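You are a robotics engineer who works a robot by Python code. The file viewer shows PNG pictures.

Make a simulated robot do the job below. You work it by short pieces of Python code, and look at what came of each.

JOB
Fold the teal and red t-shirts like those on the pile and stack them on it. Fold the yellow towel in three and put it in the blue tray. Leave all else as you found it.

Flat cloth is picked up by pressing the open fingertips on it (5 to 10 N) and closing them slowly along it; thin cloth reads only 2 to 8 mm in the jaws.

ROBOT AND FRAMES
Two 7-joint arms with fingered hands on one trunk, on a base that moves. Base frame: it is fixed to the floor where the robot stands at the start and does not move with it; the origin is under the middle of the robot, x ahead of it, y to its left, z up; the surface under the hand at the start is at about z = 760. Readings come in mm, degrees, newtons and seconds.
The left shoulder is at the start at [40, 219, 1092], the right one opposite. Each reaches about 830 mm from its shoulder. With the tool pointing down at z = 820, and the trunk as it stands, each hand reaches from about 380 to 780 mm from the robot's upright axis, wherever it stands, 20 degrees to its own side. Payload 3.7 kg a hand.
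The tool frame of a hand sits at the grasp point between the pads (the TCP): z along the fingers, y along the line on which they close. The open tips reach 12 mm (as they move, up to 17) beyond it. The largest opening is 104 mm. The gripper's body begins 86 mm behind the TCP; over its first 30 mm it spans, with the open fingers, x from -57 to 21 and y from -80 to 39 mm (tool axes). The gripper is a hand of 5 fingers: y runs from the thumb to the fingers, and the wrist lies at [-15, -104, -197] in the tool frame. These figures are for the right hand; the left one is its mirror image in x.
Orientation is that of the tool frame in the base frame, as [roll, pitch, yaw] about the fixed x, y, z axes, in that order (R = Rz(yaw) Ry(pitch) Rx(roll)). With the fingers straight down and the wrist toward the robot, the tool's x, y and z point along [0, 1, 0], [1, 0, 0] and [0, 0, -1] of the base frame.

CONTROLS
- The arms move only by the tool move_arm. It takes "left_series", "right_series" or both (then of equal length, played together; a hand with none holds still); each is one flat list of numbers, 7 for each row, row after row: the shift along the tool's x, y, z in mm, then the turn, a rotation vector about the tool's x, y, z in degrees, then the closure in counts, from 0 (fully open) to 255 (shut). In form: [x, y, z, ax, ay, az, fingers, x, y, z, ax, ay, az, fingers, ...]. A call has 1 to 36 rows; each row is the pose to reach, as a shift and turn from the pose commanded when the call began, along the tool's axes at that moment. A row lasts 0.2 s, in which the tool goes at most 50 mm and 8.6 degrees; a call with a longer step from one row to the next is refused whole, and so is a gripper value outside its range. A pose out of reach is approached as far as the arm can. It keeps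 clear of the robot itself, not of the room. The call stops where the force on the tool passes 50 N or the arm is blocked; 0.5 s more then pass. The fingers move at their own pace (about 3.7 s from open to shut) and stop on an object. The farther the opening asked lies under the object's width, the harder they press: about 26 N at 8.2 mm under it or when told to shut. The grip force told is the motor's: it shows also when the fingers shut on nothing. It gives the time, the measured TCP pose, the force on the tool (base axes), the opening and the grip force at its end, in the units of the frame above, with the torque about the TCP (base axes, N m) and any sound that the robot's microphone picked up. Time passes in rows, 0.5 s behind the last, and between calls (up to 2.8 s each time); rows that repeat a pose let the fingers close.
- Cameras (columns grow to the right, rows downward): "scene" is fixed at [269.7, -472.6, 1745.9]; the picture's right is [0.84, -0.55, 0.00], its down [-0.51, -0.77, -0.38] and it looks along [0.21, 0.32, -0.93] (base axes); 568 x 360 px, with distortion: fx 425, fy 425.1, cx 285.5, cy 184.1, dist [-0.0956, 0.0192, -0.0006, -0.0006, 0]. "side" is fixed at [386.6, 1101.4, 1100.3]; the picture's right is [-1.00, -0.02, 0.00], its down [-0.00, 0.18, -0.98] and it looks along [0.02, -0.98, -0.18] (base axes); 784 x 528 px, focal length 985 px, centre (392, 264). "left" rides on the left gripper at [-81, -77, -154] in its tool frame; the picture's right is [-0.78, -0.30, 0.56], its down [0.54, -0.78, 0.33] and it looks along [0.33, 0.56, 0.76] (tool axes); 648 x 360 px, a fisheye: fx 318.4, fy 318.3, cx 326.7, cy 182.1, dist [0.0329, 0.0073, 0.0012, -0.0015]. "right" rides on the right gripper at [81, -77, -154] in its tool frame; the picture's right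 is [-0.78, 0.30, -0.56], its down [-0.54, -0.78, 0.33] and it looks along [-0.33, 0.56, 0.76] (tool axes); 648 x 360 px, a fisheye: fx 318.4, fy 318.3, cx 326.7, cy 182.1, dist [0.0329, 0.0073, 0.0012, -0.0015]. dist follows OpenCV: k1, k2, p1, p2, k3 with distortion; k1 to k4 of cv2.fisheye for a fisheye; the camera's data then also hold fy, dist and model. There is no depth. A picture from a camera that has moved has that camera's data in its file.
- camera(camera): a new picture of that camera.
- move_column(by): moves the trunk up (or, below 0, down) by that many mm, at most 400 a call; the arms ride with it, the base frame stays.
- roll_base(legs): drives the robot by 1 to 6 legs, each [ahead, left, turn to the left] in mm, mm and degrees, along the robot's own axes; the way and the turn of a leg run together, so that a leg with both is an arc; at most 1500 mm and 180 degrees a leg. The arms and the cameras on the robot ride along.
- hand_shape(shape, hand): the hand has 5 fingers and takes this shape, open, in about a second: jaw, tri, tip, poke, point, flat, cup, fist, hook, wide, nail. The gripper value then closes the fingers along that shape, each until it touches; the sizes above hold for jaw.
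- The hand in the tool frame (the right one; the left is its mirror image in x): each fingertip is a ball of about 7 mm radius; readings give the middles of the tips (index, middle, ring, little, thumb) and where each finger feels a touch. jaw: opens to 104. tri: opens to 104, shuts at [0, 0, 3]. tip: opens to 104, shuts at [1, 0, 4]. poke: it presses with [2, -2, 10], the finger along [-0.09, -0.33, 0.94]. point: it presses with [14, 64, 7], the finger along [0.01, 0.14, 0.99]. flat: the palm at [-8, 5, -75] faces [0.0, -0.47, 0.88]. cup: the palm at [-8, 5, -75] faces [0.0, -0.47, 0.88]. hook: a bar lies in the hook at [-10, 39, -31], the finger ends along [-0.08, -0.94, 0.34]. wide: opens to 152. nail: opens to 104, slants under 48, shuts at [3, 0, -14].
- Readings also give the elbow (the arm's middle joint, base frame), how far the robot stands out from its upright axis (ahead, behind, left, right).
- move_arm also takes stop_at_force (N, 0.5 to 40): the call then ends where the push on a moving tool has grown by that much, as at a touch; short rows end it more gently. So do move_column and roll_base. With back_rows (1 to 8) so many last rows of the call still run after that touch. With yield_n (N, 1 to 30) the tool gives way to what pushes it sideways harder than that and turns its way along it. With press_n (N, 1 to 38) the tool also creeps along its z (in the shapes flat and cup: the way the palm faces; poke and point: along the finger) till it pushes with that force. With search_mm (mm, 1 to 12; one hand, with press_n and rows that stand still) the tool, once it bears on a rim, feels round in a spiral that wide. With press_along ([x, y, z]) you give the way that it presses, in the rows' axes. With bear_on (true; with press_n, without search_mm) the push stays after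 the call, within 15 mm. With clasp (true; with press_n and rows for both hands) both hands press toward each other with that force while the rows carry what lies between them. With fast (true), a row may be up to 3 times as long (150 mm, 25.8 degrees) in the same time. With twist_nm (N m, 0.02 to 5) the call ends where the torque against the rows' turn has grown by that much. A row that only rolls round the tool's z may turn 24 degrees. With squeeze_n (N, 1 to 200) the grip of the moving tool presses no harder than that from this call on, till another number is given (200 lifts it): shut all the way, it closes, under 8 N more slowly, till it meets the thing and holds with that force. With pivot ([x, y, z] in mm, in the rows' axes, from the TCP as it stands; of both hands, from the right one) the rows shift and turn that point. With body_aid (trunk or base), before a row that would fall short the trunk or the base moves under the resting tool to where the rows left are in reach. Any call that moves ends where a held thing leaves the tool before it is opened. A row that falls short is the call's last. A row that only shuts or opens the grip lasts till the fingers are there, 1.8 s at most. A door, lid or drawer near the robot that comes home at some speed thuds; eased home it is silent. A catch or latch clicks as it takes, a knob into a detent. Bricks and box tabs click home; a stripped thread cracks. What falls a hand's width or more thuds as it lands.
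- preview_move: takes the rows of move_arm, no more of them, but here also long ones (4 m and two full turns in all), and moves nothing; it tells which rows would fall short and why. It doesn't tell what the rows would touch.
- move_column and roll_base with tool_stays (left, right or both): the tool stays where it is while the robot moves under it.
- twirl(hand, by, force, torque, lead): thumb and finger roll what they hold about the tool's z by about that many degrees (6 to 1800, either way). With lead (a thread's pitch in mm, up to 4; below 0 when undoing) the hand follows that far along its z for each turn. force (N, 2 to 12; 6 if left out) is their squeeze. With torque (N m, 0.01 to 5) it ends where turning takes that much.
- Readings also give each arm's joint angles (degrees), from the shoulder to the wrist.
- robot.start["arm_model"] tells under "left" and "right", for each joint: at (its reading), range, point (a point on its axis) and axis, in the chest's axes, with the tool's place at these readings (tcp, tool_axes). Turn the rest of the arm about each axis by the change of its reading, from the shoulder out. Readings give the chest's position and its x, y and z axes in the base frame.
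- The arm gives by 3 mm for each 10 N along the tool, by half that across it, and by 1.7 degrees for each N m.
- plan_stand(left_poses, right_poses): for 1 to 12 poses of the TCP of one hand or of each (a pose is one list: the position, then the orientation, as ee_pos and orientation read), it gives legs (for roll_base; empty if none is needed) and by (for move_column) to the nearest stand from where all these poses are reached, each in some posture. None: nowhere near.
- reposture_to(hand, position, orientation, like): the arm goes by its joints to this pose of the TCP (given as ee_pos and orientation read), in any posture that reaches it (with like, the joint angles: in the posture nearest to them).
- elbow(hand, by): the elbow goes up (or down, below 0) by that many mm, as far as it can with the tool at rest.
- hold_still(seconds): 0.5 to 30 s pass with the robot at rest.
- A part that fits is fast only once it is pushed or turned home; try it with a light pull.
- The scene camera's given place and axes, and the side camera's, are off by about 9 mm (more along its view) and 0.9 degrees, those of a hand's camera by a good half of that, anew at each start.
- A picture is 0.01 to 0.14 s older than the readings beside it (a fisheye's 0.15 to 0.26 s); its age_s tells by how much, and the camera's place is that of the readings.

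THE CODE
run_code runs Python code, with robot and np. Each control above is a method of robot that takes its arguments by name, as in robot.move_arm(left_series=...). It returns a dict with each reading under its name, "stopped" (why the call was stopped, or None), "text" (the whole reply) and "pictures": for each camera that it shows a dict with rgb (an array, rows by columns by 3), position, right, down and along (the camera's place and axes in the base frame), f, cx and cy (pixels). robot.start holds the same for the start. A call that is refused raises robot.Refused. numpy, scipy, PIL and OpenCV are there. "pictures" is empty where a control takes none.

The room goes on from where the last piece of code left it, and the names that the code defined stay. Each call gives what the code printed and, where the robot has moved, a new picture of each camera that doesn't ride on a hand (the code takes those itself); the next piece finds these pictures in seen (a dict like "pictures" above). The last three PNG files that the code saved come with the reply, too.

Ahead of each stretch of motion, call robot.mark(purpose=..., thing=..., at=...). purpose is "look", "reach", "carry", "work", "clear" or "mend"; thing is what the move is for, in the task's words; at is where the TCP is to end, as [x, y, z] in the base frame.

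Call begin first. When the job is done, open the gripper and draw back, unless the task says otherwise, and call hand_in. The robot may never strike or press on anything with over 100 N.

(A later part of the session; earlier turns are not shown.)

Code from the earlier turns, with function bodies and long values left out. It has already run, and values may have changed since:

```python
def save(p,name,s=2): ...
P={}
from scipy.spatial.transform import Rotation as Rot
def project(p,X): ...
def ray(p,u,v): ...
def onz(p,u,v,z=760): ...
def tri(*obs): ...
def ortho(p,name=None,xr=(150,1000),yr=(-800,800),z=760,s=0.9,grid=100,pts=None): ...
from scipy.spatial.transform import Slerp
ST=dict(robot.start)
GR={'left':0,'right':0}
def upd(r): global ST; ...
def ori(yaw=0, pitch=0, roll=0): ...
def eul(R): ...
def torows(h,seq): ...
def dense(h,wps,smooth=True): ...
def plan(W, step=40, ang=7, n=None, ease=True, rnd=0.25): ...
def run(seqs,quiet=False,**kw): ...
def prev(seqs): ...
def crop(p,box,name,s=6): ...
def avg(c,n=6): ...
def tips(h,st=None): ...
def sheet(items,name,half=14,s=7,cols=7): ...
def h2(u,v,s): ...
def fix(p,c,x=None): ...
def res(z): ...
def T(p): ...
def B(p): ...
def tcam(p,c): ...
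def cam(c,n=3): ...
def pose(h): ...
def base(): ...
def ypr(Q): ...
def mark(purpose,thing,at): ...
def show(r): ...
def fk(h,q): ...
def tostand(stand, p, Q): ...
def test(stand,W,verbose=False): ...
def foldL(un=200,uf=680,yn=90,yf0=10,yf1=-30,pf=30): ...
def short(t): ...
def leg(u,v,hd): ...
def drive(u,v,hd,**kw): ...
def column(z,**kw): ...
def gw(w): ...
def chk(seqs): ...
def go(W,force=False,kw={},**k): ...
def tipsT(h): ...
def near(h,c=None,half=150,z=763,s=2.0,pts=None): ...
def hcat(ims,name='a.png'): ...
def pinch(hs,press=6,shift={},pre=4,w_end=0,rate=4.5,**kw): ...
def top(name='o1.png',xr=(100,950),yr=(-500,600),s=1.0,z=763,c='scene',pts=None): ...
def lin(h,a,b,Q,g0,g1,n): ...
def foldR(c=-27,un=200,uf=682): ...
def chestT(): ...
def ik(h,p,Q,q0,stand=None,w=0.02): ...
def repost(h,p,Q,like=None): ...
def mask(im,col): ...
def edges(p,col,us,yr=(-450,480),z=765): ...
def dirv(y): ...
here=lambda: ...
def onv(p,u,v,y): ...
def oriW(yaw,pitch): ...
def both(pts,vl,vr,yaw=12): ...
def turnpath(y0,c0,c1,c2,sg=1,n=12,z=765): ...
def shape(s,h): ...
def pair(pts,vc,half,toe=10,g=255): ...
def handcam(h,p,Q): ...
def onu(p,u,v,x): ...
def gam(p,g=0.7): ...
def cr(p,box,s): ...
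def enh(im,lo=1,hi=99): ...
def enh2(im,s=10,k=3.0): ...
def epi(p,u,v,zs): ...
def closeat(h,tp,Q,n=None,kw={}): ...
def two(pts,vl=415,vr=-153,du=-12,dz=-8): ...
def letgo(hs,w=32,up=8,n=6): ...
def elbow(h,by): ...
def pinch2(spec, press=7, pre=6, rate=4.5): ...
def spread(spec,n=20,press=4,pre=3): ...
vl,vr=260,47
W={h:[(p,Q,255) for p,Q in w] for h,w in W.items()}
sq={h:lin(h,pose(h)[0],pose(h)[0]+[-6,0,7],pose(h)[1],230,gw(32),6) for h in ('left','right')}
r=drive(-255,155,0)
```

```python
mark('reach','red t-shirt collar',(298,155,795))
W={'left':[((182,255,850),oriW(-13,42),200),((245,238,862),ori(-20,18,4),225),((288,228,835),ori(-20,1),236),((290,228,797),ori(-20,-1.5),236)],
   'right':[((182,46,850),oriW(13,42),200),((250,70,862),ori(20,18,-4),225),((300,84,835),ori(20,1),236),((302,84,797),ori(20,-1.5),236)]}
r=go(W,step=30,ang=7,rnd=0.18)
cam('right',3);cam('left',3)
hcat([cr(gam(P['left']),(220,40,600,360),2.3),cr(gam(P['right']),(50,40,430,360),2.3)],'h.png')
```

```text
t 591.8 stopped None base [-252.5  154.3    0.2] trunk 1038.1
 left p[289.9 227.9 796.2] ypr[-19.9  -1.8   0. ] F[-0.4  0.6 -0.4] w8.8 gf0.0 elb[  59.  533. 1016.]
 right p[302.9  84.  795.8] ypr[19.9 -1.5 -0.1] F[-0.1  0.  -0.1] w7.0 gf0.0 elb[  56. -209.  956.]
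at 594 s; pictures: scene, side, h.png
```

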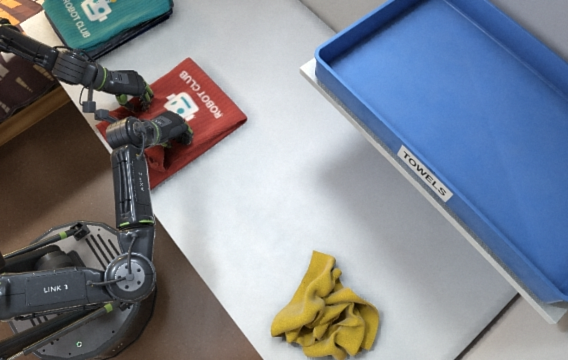

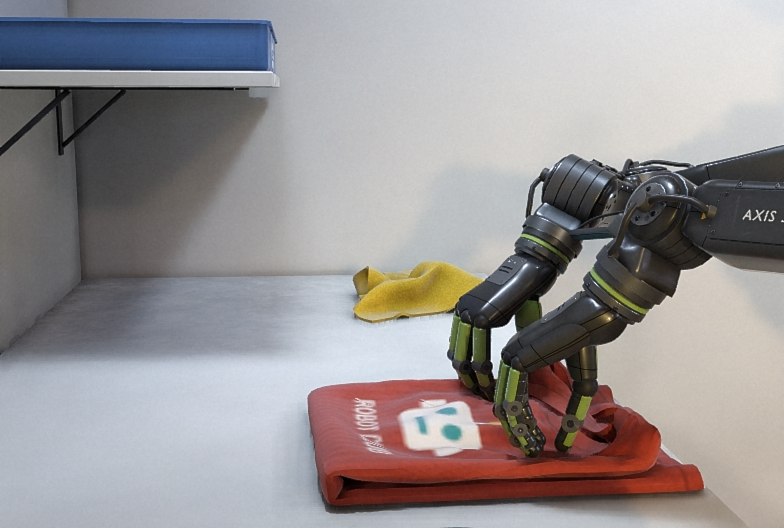

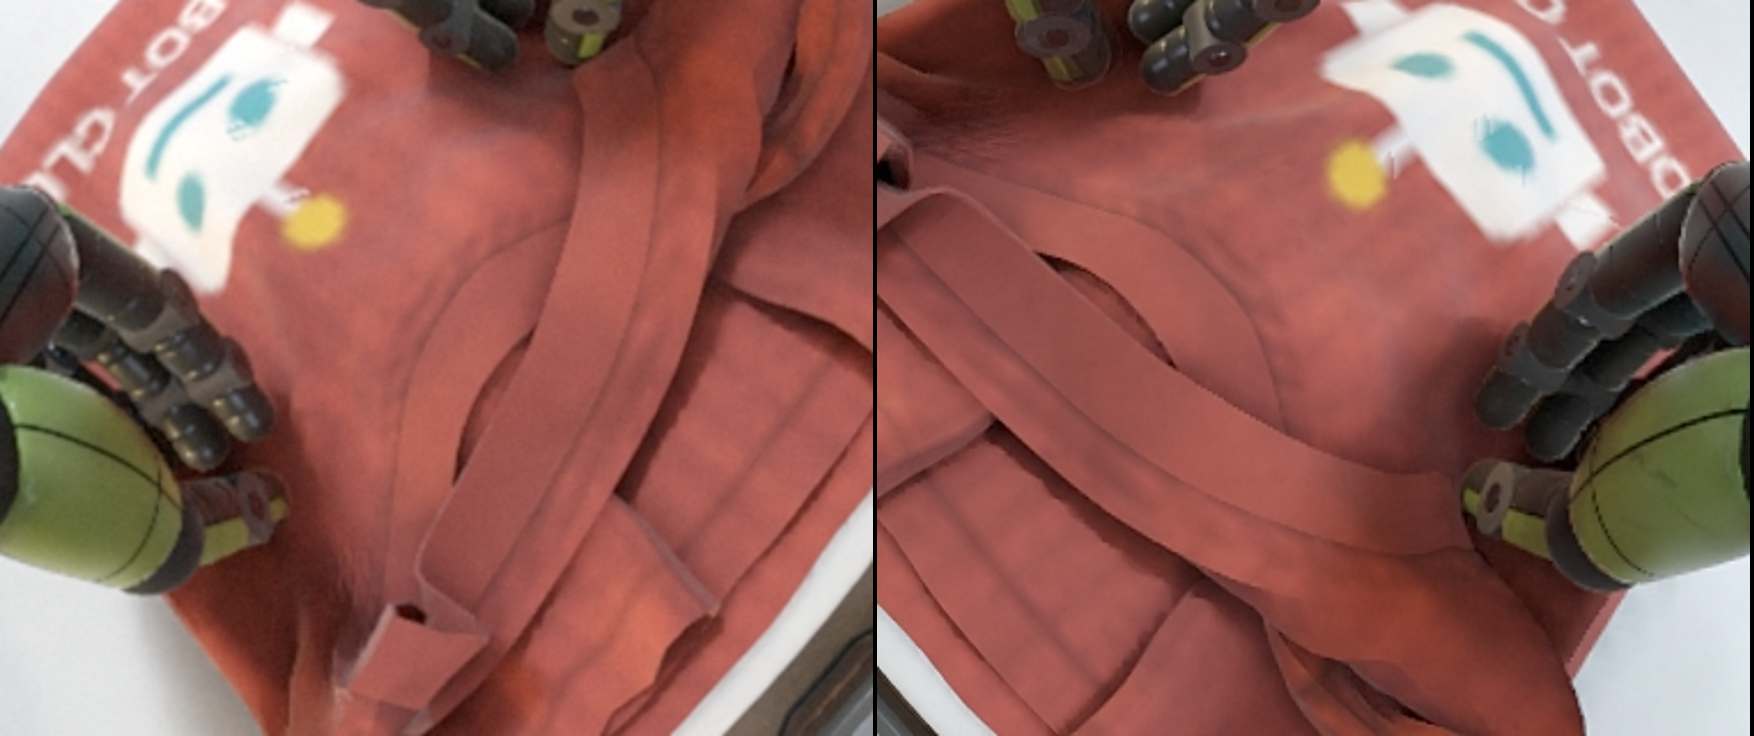

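```python
def spread2(spec,n=20,press=4,pre=5):
    # spec: h:(shift, Q_end, side, opening)
    sq={}
    for h,(sh,Q1,side,w) in spec.items():
        p0,Q=pose(h); p=p0+np.array(sh,float); w0=max(ST[h+'_gripper_width'],0); sg=1 if side=='f' else -1
        def ax(Q): a=Q.apply([0,1,0]); a[2]=0; return a/np.linalg.norm(a)
        A=p+sg*ax(Q)*(w0/2+7); sl=Slerp([0,1],Rot.concatenate([Q,Q1])); s=lin(h,p0,p,Q,GR[h],GR[h],2)+[(p,Q,GR[h])]*pre
        for i in range(n):
            t=(i+1)/n; wi=w0+(w-w0)*t; s.append((A-sg*ax(sl(t))*(wi/2+7),sl(t),GR[h]+(gw(w)-GR[h])*t))
        sq[h]=s+[s[-1]]*2
    if not chk(sq): raise RuntimeError('reach')
    return run(sq,press_n=press)
mark('work','red t-shirt collar',(245,155,785))
r=spread2({'left':((-14,0,-2),ori(-15,-1.5),'f',104),'right':((0,0,-2),ori(15,-1.5),'f',104)},n=20,press=5,pre=5)
cam('right',3);cam('left',3)
hcat([cr(gam(P['left']),(220,40,600,360),2.3),cr(gam(P['right']),(50,40,430,360),2.3)],'h.png')
hcat([cr(gam(cam('side',3)),(420,330,760,520),4)],'b.png')
```

```text
t 600.7 stopped None base [-252.4  154.3    0.2] trunk 1038.1
 left p[230.4 239.6 782.1] ypr[-15.1  -0.8   0.2] F[ 0.6 -0.2  4.1] w98.3 gf0.1 elb[  42.  558. 1003.]
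 right p[256.   72.8 782. ] ypr[15.1 -1.   0.1] F[0.9 0.3 5. ] w97.0 gf0.0 elb[  37. -231.  941.]
at 603 s; pictures: scene, side, h.png, b.png
```

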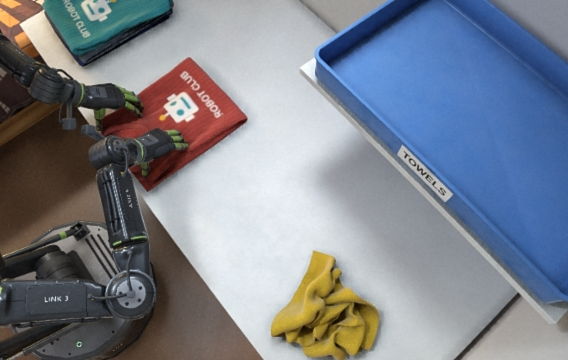

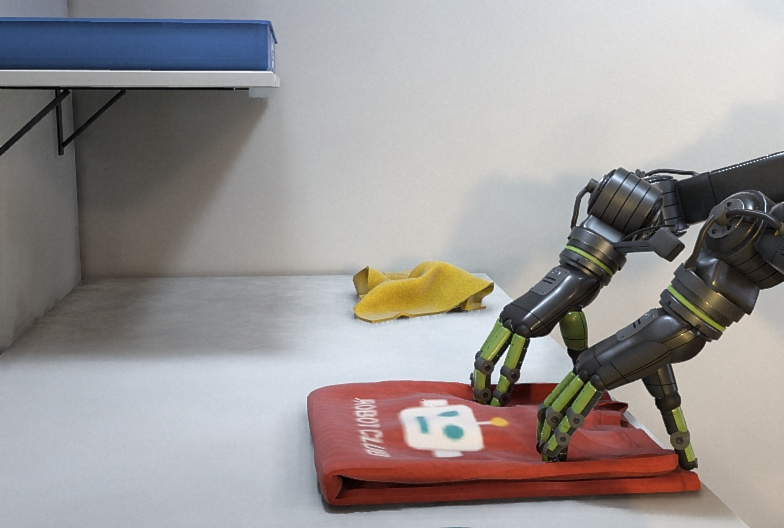

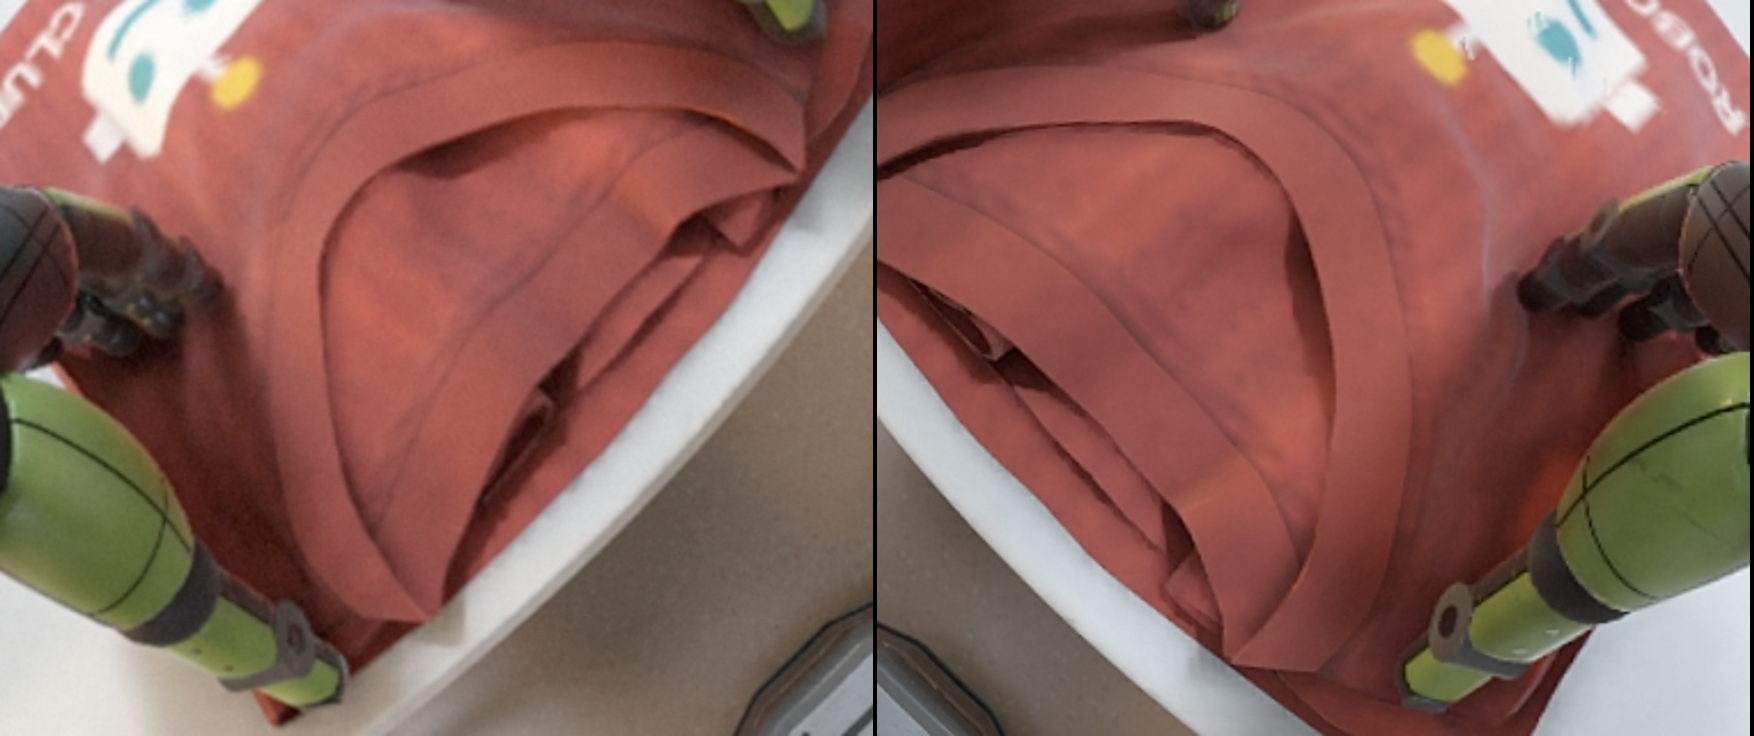

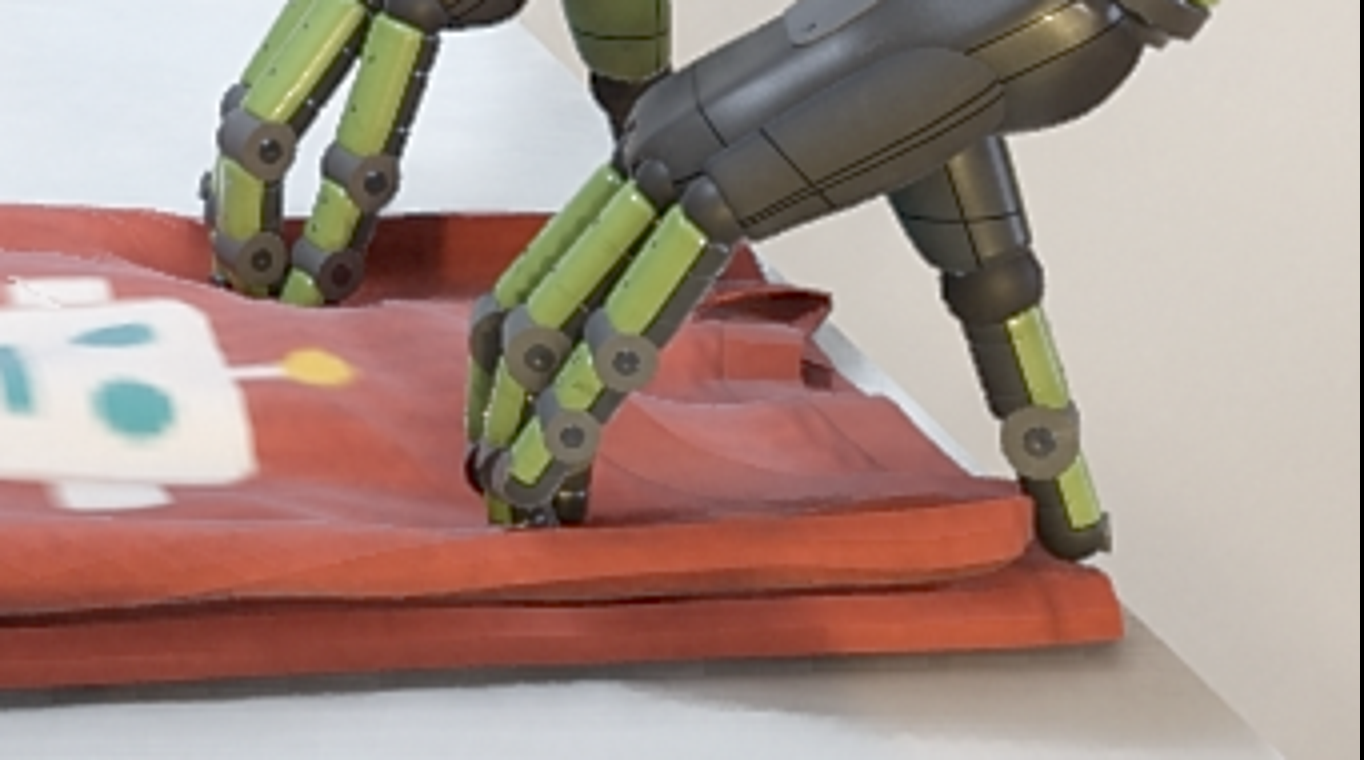

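```python
path=[((331,153,775),ori(60),0),((374,195,775),ori(-5),0),((374,225,775),ori(-70),0),((362,250,775),ori(-100),0),((320,270,775),ori(-125),0),((280,270,775),ori(-125),0)]
for S in [here(),(-246,130,0,1040),(-230,130,0,1040)]:
    ws=[((300,180,870),ori(25),0),((331,153,860),ori(60),0)]+path
    print(np.round(S),short(test(S,{'left':ws})))
print(ST['left_joint angles'])
```

```text
[-252.  154.    0. 1038.] L:7:the arm is s
[-246  130    0 1040] ok
[-230  130    0 1040] ok
[82.2, 38.5, -91.7, 113.8, 48.5, -70.2, 67.2]
at 603 s; pictures: scene, side
```

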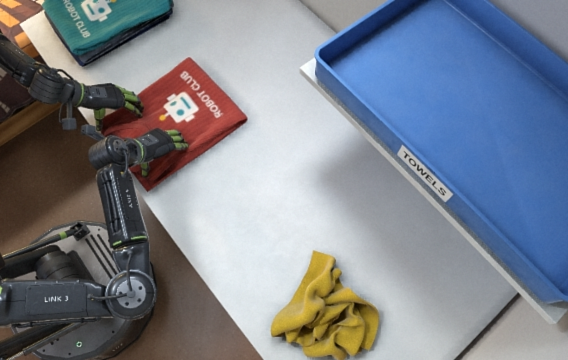

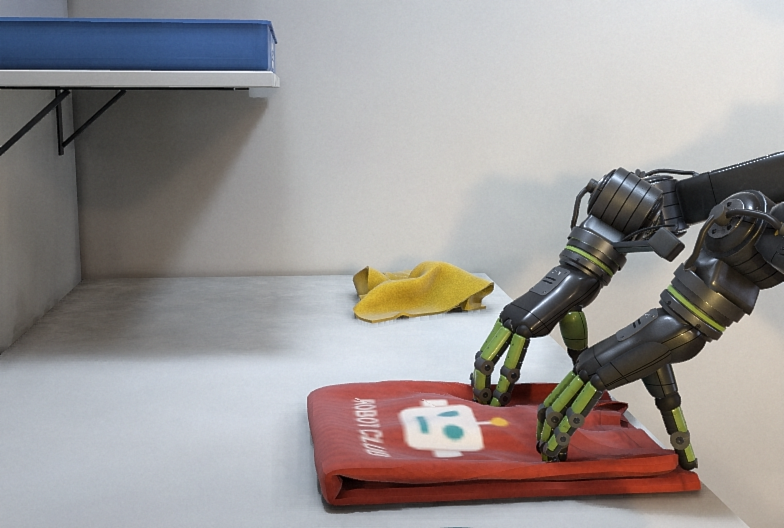

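```python
S=here()
for path in [[(331,153,60),(374,195,-5),(374,222,-70),(358,240,-100),(305,255,-124),(280,255,-124)],
             [(331,153,64),(374,195,-1),(374,222,-66),(358,240,-96),(310,255,-120),(280,255,-120)]]:
    ws=[((300,180,870),ori(25),0),((331,153,860),ori(path[0][2]),0)]+[((u,v,772),ori(y),0) for u,v,y in path]
    print(short(test(S,{'left':ws})))
```

```text
ok
ok
at 603 s; pictures: scene, side
```

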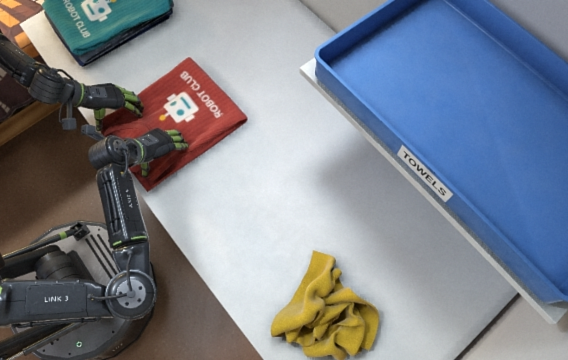

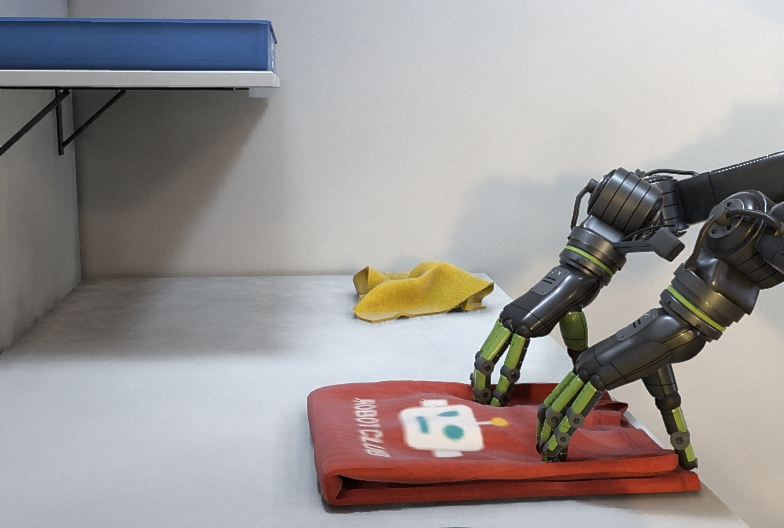

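```python
pl,Ql=pose('left'); pr,Qr=pose('right')
mark('reach','folded red t-shirt',(331,153,830))
W={'left':[(pl+[0,0,30],Ql,0),((290,205,850),ori(20),0),((331,153,835),ori(62),0)],
   'right':[(pr+[0,0,30],Qr,0),((215,-40,855),ori(8,14),40),((140,-130,865),ori(0,32),gw(62))]}
r=go(W,step=40,ang=8,rnd=0.15)
r=shape('wide','left')
top('o1.png',xr=(100,600),yr=(-100,550),s=1.6,z=780)
print(tipsT('left'))
```

```text
12 rows: right hand would fall short: row 9, 10, 11, 12 (row 9: joint 4 at its end (1 is at the shoulder); short by 9.0 mm and 1.0 degrees; the last pose is in reach with the trunk moved by 100.0 mm; with body_aid the robot looks for a place from which the rows are in reach)
Traceback (most recent call last):
  File "code136", line 6, in <module>
    r=go(W,step=40,ang=8,rnd=0.15)
  File "code12", line 25, in go
    raise RuntimeError('not in reach')
RuntimeError: not in reach
at 603 s; pictures: scene, side
```

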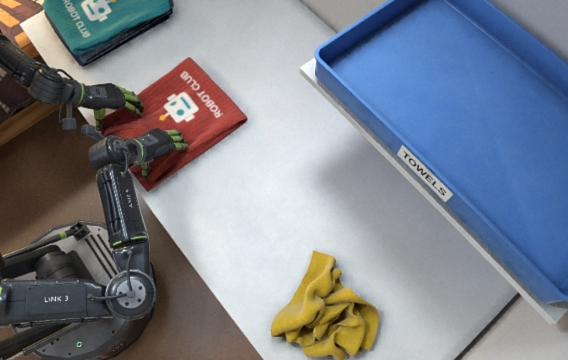

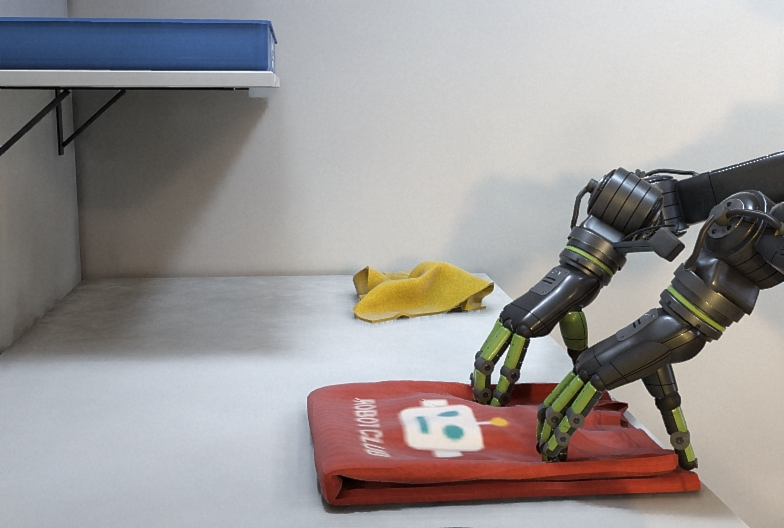

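```python
W={'left':[(pl+[0,0,30],Ql,0),((290,205,850),ori(20),0),((331,153,835),ori(62),0)],
   'right':[(pr+[0,0,30],Qr,0),((240,-40,850),ori(8,14),40),((225,-140,850),ori(0,30),gw(62))]}
r=go(W,step=40,ang=8,rnd=0.15)
r=shape('wide','left')
top('o1.png',xr=(100,600),yr=(-100,550),s=1.6,z=780)
print(tipsT('left'))
```

```text
t 606.8 stopped None base [-252.5  154.3    0.2] trunk 1038.9
 left p[330.6 152.8 832. ] ypr[62.  -0.2  0.5] F[ 0.1  0.3 -0.6] w104.0 gf0.0 elb[  95.  306. 1035.]
 right p[ 224.4 -140.9  847.2] ypr[-0.1 29.3 -0. ] F[-1.5 -0.4  0.7] w62.1 gf0.0 elb[-156. -374. 1003.]
t 607.7 stopped None base [-252.5  154.3    0.2] trunk 1038.9
 left p[330.6 152.7 832. ] ypr[62.  -0.2  0.5] F[-0.1  0.2 -0.6] w149.0 gf0.0 elb[  95.  306. 1035.]
 right p[ 224.4 -140.7  847.2] ypr[-0.1 29.3 -0. ] F[-1.5 -0.5  0.7] w62.1 gf0.1 elb[-156. -374. 1003.]
[[374.4 222.1 844.5]
 [358.9 228.9 843.3]
 [345.2 237.9 847.8]
 [326.1 238.2 866.8]
 [291.5  79.6 847.2]]
at 608 s; pictures: scene, side, o1.png
```

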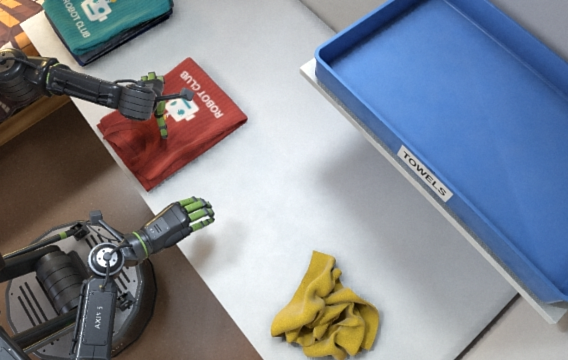

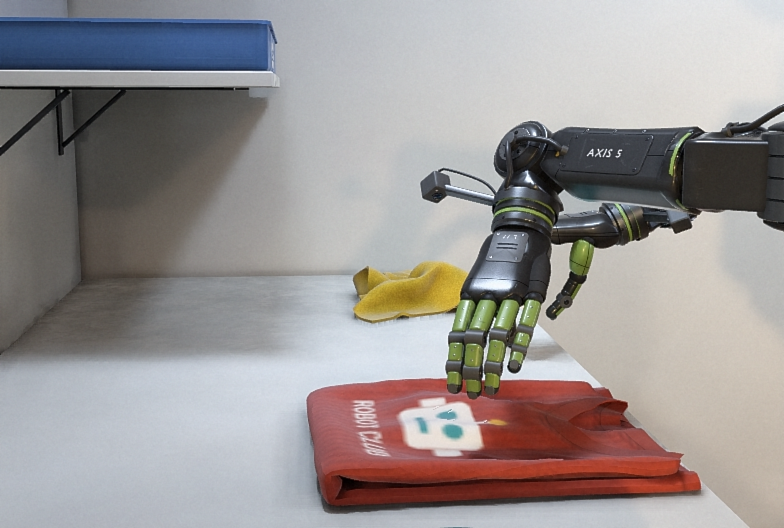

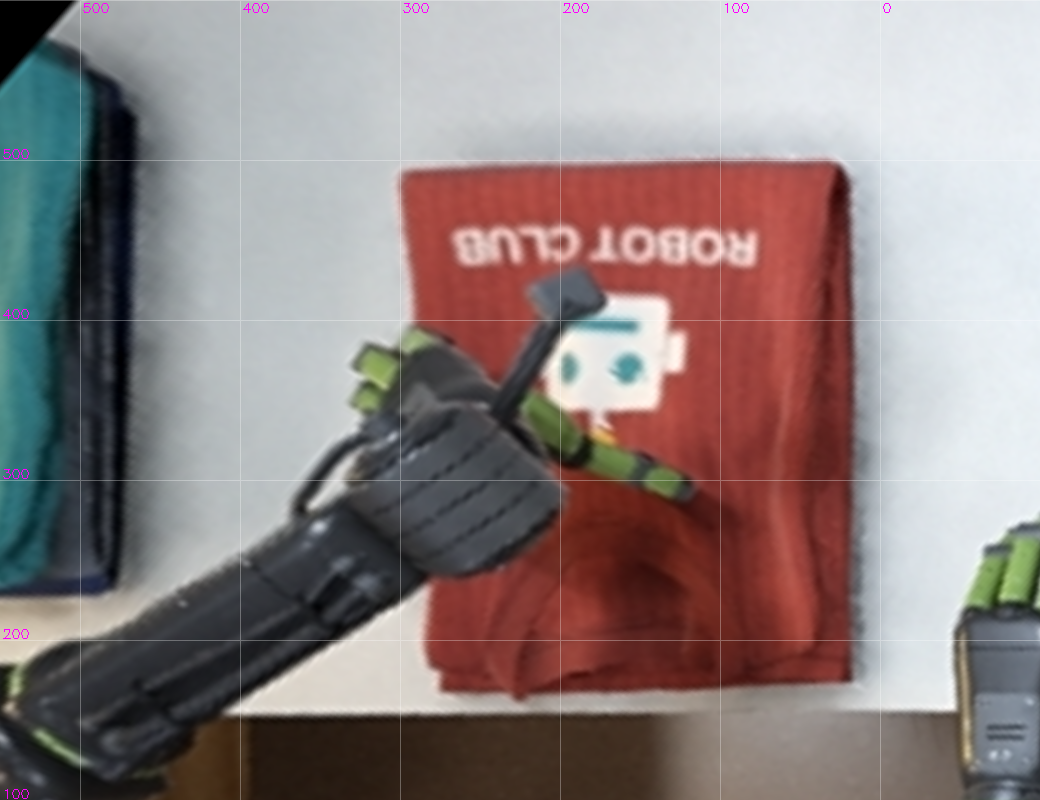

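```python
mark('work','folded red t-shirt, turn to match the pile',(312,255,766))
r=go({'left':[((331,153,772),ori(62,1),0)]},step=20)
p,Q=pose('left')
r=run({'left':[(p,Q,0)]*6},press_n=6)
z=pose('left')[0][2]
W={'left':[((374,195,z),ori(-3,1),0),((374,222,z),ori(-68,1),0),((358,240,z),ori(-98,1),0),((315,254,z),ori(-120,1),0)]}
sq=plan(W,step=20,ang=6); print(len(sq['left']))
if chk(sq): r=run(sq,press_n=6)
top('o1.png',xr=(80,620),yr=(0,600),s=1.6,z=780)
```

```text
t 609.2 stopped None base [-252.5  154.3    0.2] trunk 1038.9
 left p[330.7 153.3 772.2] ypr[62.1  1.  -0.2] F[-0.2  0.1 -0.4] w152.1 gf0.0 elb[  92.  302. 1000.]
 right p[ 224.3 -140.7  847.3] ypr[-0.1 29.3 -0. ] F[-1.3 -0.4  0.8] w62.1 gf0.0 elb[-156. -374. 1003.]
t 610.9 stopped None base [-252.5  154.3    0.2] trunk 1038.7
 left p[330.9 152.7 762. ] ypr[62.1  0.9 -0.1] F[-0.6  0.6  3.8] w151.8 gf0.1 elb[ 91. 299. 995.]
 right p[ 224.2 -140.9  847.2] ypr[-0.1 29.3 -0. ] F[-1.5 -0.2  0.7] w62.1 gf0.0 elb[-156. -374. 1003.]
32
32 rows: left hand would fall short: row 32 (row 32: the arm is stretched; short by 1.0 mm and 124.0 degrees; another posture of the arm reaches the last pose; with body_aid the robot looks for a place from which the rows are in reach)
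at 611 s; pictures: scene, side, o1.png
```

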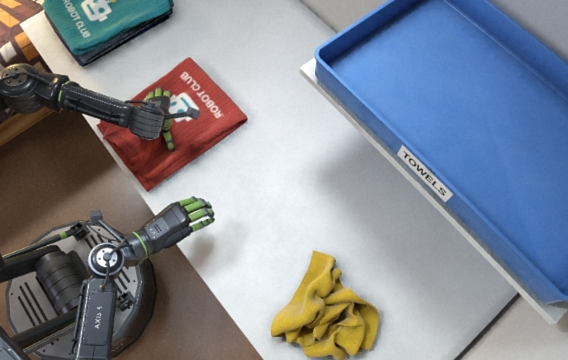

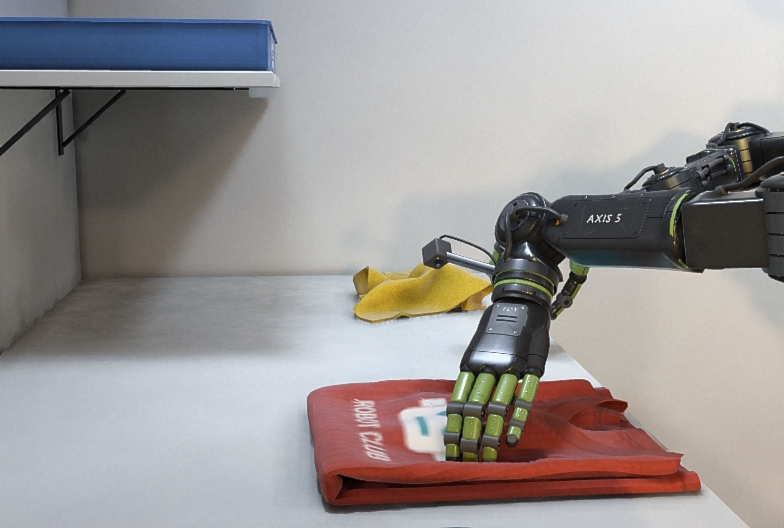

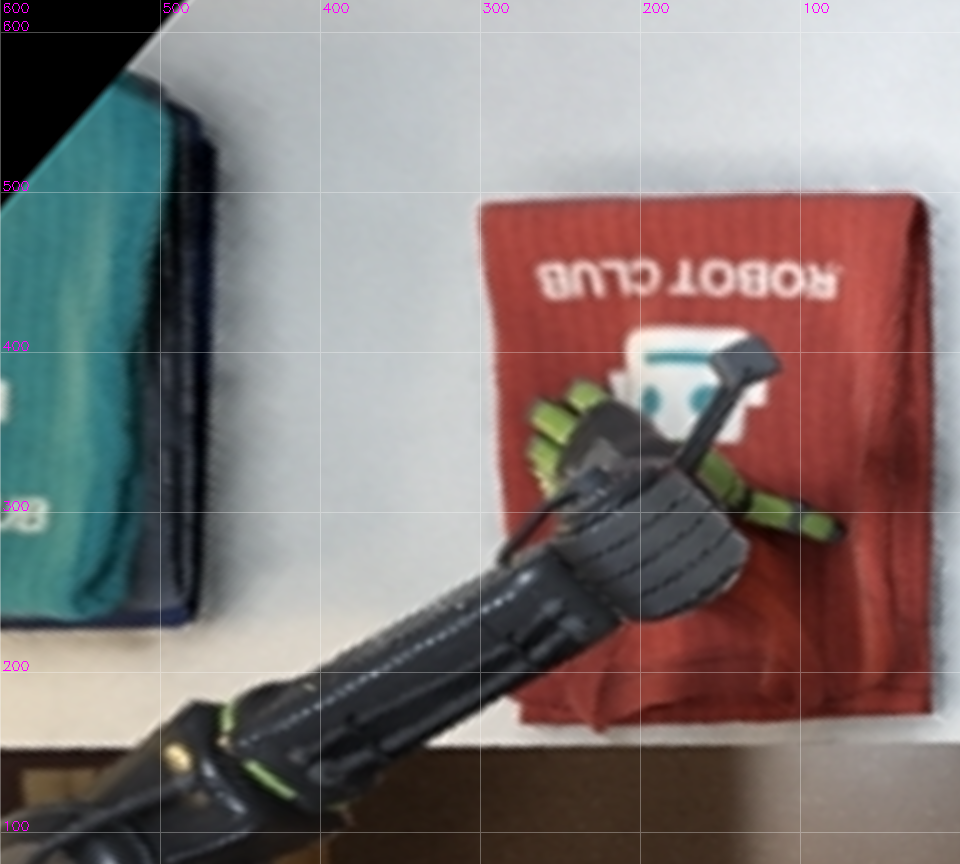

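```python
W={'left':[((374,195,z),ori(-3,1),0),((374,222,z),ori(-68,1),0),((358,240,z),ori(-98,1),0),((330,250,z),ori(-112,1),0)]}
sq=plan(W,step=20,ang=6); print(len(sq['left']))
if chk(sq): r=run(sq,press_n=6)
top('o1.png',xr=(80,620),yr=(0,600),s=1.6,z=780)
```

```text
31
t 617.6 stopped None base [-252.4  154.3    0.2] trunk 1038.9
 left p[331.2 249.8 761. ] ypr[-112.1    0.8    0.2] F[ 2.2 -0.2  5.9] w151.8 gf0.1 elb[ 97. 401. 982.]
 right p[ 224.3 -140.8  847.3] ypr[-0.1 29.3 -0. ] F[-1.4 -0.4  0.7] w62.1 gf0.1 elb[-157. -373. 1003.]
at 619 s; pictures: scene, side, o1.png
```

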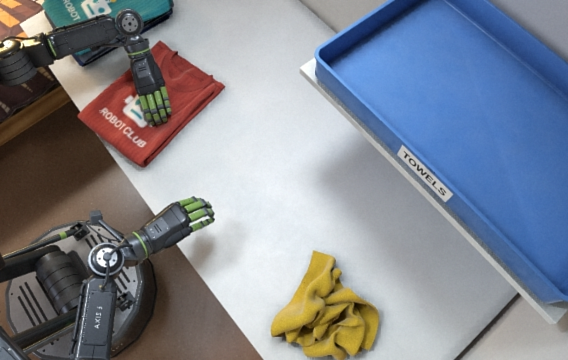

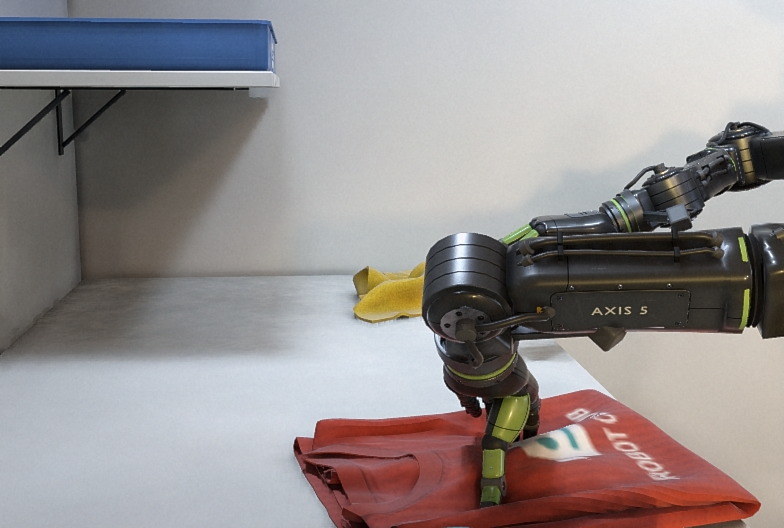

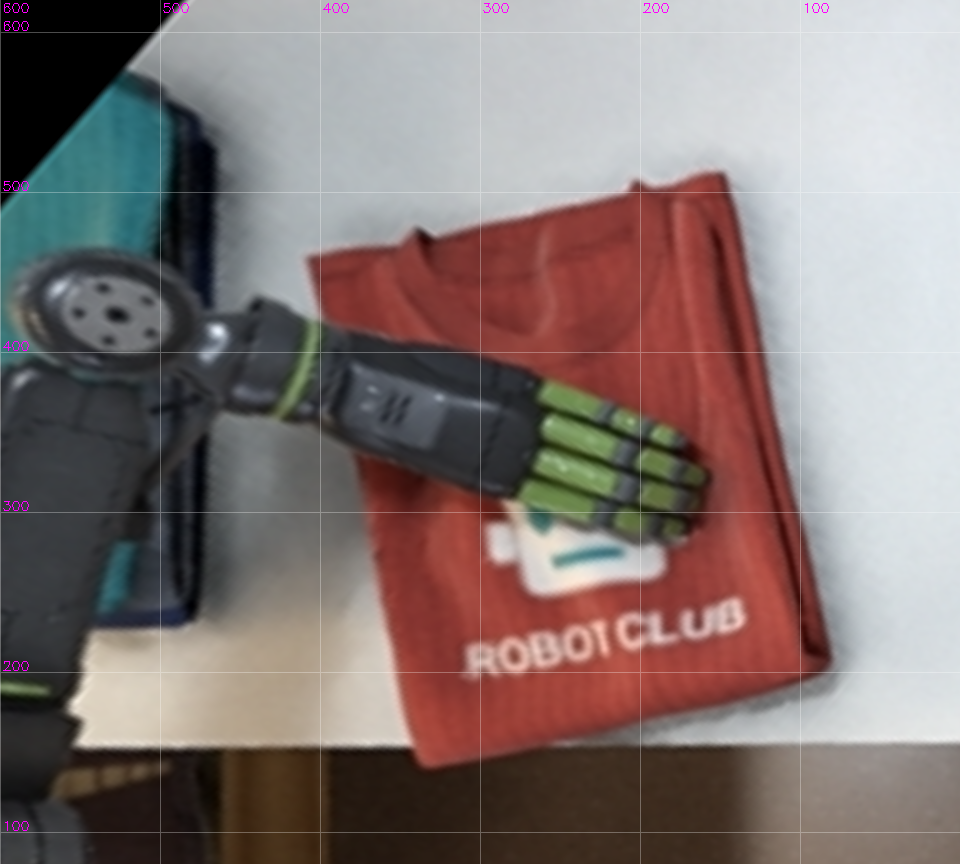

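```python
mark('work','folded red t-shirt, turn to match the pile',(281,256,762))
z=pose('left')[0][2]
sq=plan({'left':[((305,255,z),ori(-122,1),0),((281,256,z),ori(-125.5,1),0)]},step=10,ang=3)
sq['left']+=[sq['left'][-1]]
assert chk(sq); r=run(sq,press_n=6)
top('o1.png',xr=(80,620),yr=(0,600),s=1.6,z=780)
```

```text
t 622.1 stopped None base [-252.5  154.3    0.2] trunk 1038.9
 left p[281.4 255.9 760.3] ypr[-125.4    1.1    0. ] F[ 1.9 -0.4  6.5] w152.1 gf0.1 elb[ 84. 449. 963.]
 right p[ 224.2 -141.   847.3] ypr[-0.1 29.3 -0. ] F[-1.4 -0.3  0.7] w62.1 gf0.2 elb[-157. -373. 1003.]
at 622 s; pictures: scene, side, o1.png
```

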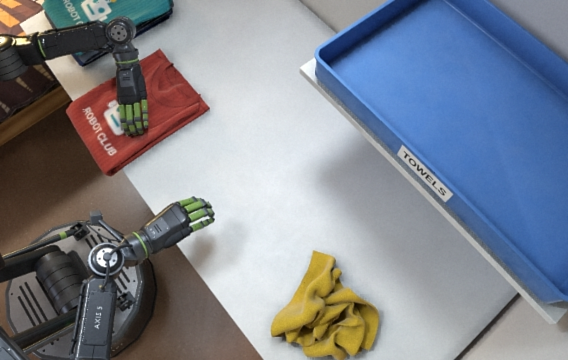

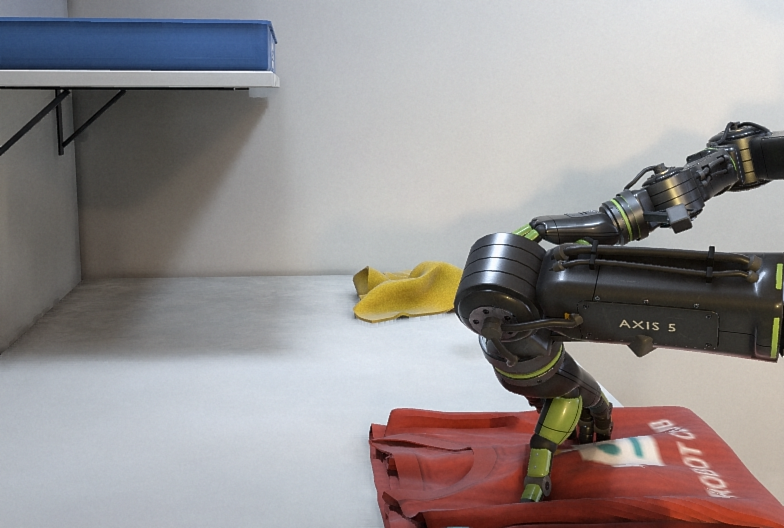

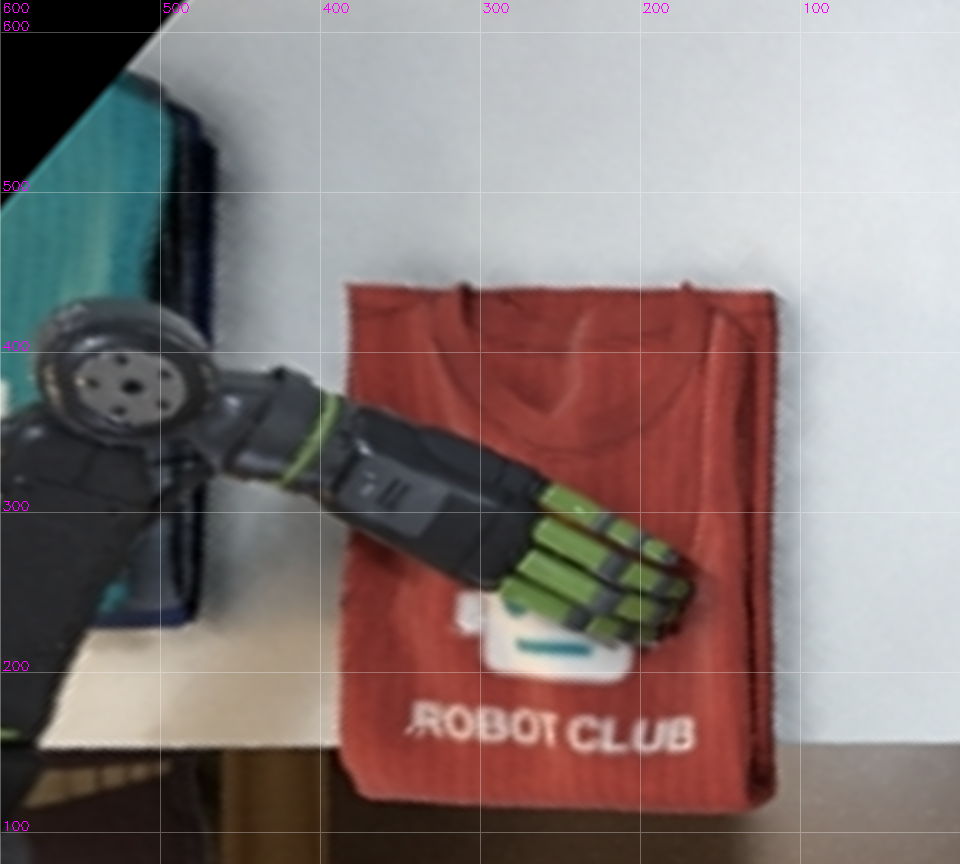

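```python
p,Q=pose('left')
mark('clear','folded red t-shirt',p+[0,0,70])
r=go({'left':[(p+[0,0,30],Q,0),(p+[-5,0,72],ori(-112,2),0)]},step=30)
r=shape('jaw','left')
S=(-375,252,0,1040)
pl,Ql=tostand(S,(80,352,865),ori(0,58,-8)); pr,Qr=tostand(S,(80,152,865),ori(0,58,8))
W={'left':[((255,262,858),ori(-65,10),40),((225,260,868),ori(-22,34,-4),80),(pl,Ql,gw(62))],
   'right':[((220,-110,852),ori(0,34,1),gw(62)),((212,-30,862),ori(0,46,5),gw(62)),(pr,Qr,gw(62))]}
sq=plan(W,step=45,ang=8); ok=chk(sq); print(ok,len(sq['left']),pl,pr)
```

```text
t 623.6 stopped None base [-252.5  154.3    0.2] trunk 1038.9
 left p[274.9 256.3 828.9] ypr[-112.2    2.    -0.2] F[ 0.   0.  -0.5] w151.3 gf0.1 elb[ 74. 491. 978.]
 right p[ 224.4 -140.8  847.2] ypr[-0.1 29.3 -0. ] F[-1.3 -0.5  0.6] w62.1 gf0.0 elb[-157. -374. 1003.]
t 624.5 stopped None base [-252.4  154.3    0.2] trunk 1038.9
 left p[274.7 256.3 828.9] ypr[-112.2    2.    -0.2] F[-0.2  0.2 -0.5] w99.3 gf0.1 elb[ 74. 491. 978.]
 right p[ 224.4 -140.7  847.3] ypr[-0.1 29.3 -0. ] F[-1.4 -0.5  0.7] w62.1 gf0.0 elb[-157. -374. 1003.]
True 18 [202.2 255.9 863.9] [202.9  55.9 863.9]
at 624 s; pictures: scene, side
```

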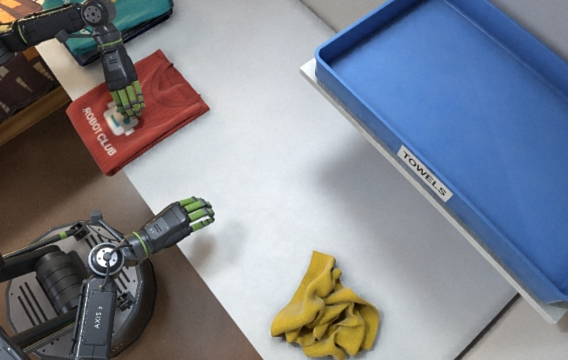

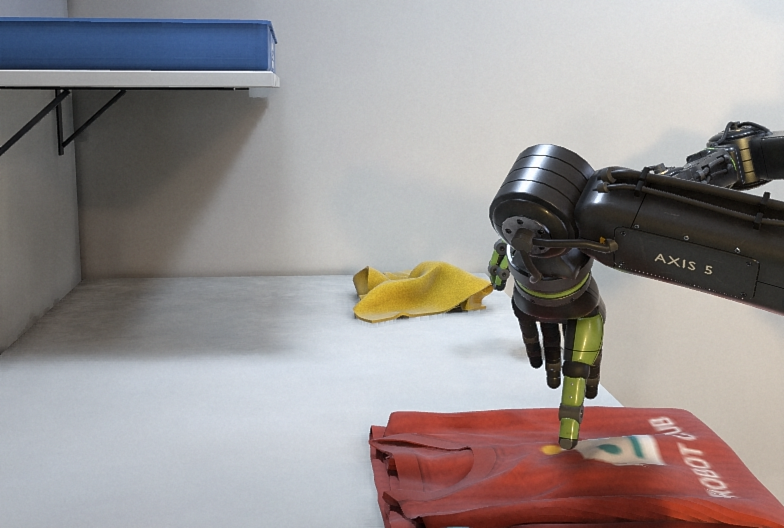

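```python
mark('reach','folded red t-shirt',(72,252,777))
r=run(sq)
if not r.get('stopped'):
    r=drive(-375,252,0)
    W=pair([(62,815,70),(72,777,80)],252,100,g=gw(62))
    r=go(W,step=30,ang=6)
cam('right',3);cam('left',3)
hcat([cr(gam(P['left']),(0,0,648,360),1.4),cr(gam(P['right']),(0,0,648,360),1.4)],'h.png')
top('o1.png',xr=(0,620),yr=(0,800),s=1.4,z=780)
```

```text
t 629.1 stopped None base [-252.5  154.3    0.2] trunk 1038.0
 left p[202.9 257.  864.1] ypr[ 0.5 58.1 -8.4] F[ 0.4 -0.1 -1.1] w61.6 gf0.1 elb[-118.  563.  801.]
 right p[202.1  56.3 864.2] ypr[ 0.6 58.   7.7] F[-2.3 -0.3  1.5] w62.1 gf0.2 elb[ -66. -275.  855.]
t 631.0 stopped None base [-373.9  253.3   -0.2] trunk 1038.1
 left p[ 81.3 353.  864.2] ypr[ 0.3 58.1 -8.4] F[ 0.   0.1 -1.1] w61.6 gf0.1 elb[-239.  659.  801.]
 right p[ 79.6 152.3 864.2] ypr[ 0.6 58.1  7.6] F[-2.1 -0.5  1.7] w62.1 gf0.1 elb[-189. -179.  854.]
t 632.6 stopped None base [-374.   253.4   -0.2] trunk 1038.2
 left p[ 72.2 352.1 776.7] ypr[  1.3  79.8 -11.4] F[-0.  -0.2 -1.1] w61.6 gf0.1 elb[-276.  648.  780.]
 right p[ 72.9 152.1 776.9] ypr[-0.5 80.  10.5] F[-2.7 -0.1  2.6] w62.1 gf0.1 elb[-219. -156.  814.]
at 633 s; pictures: scene, side, h.png, o1.png
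```

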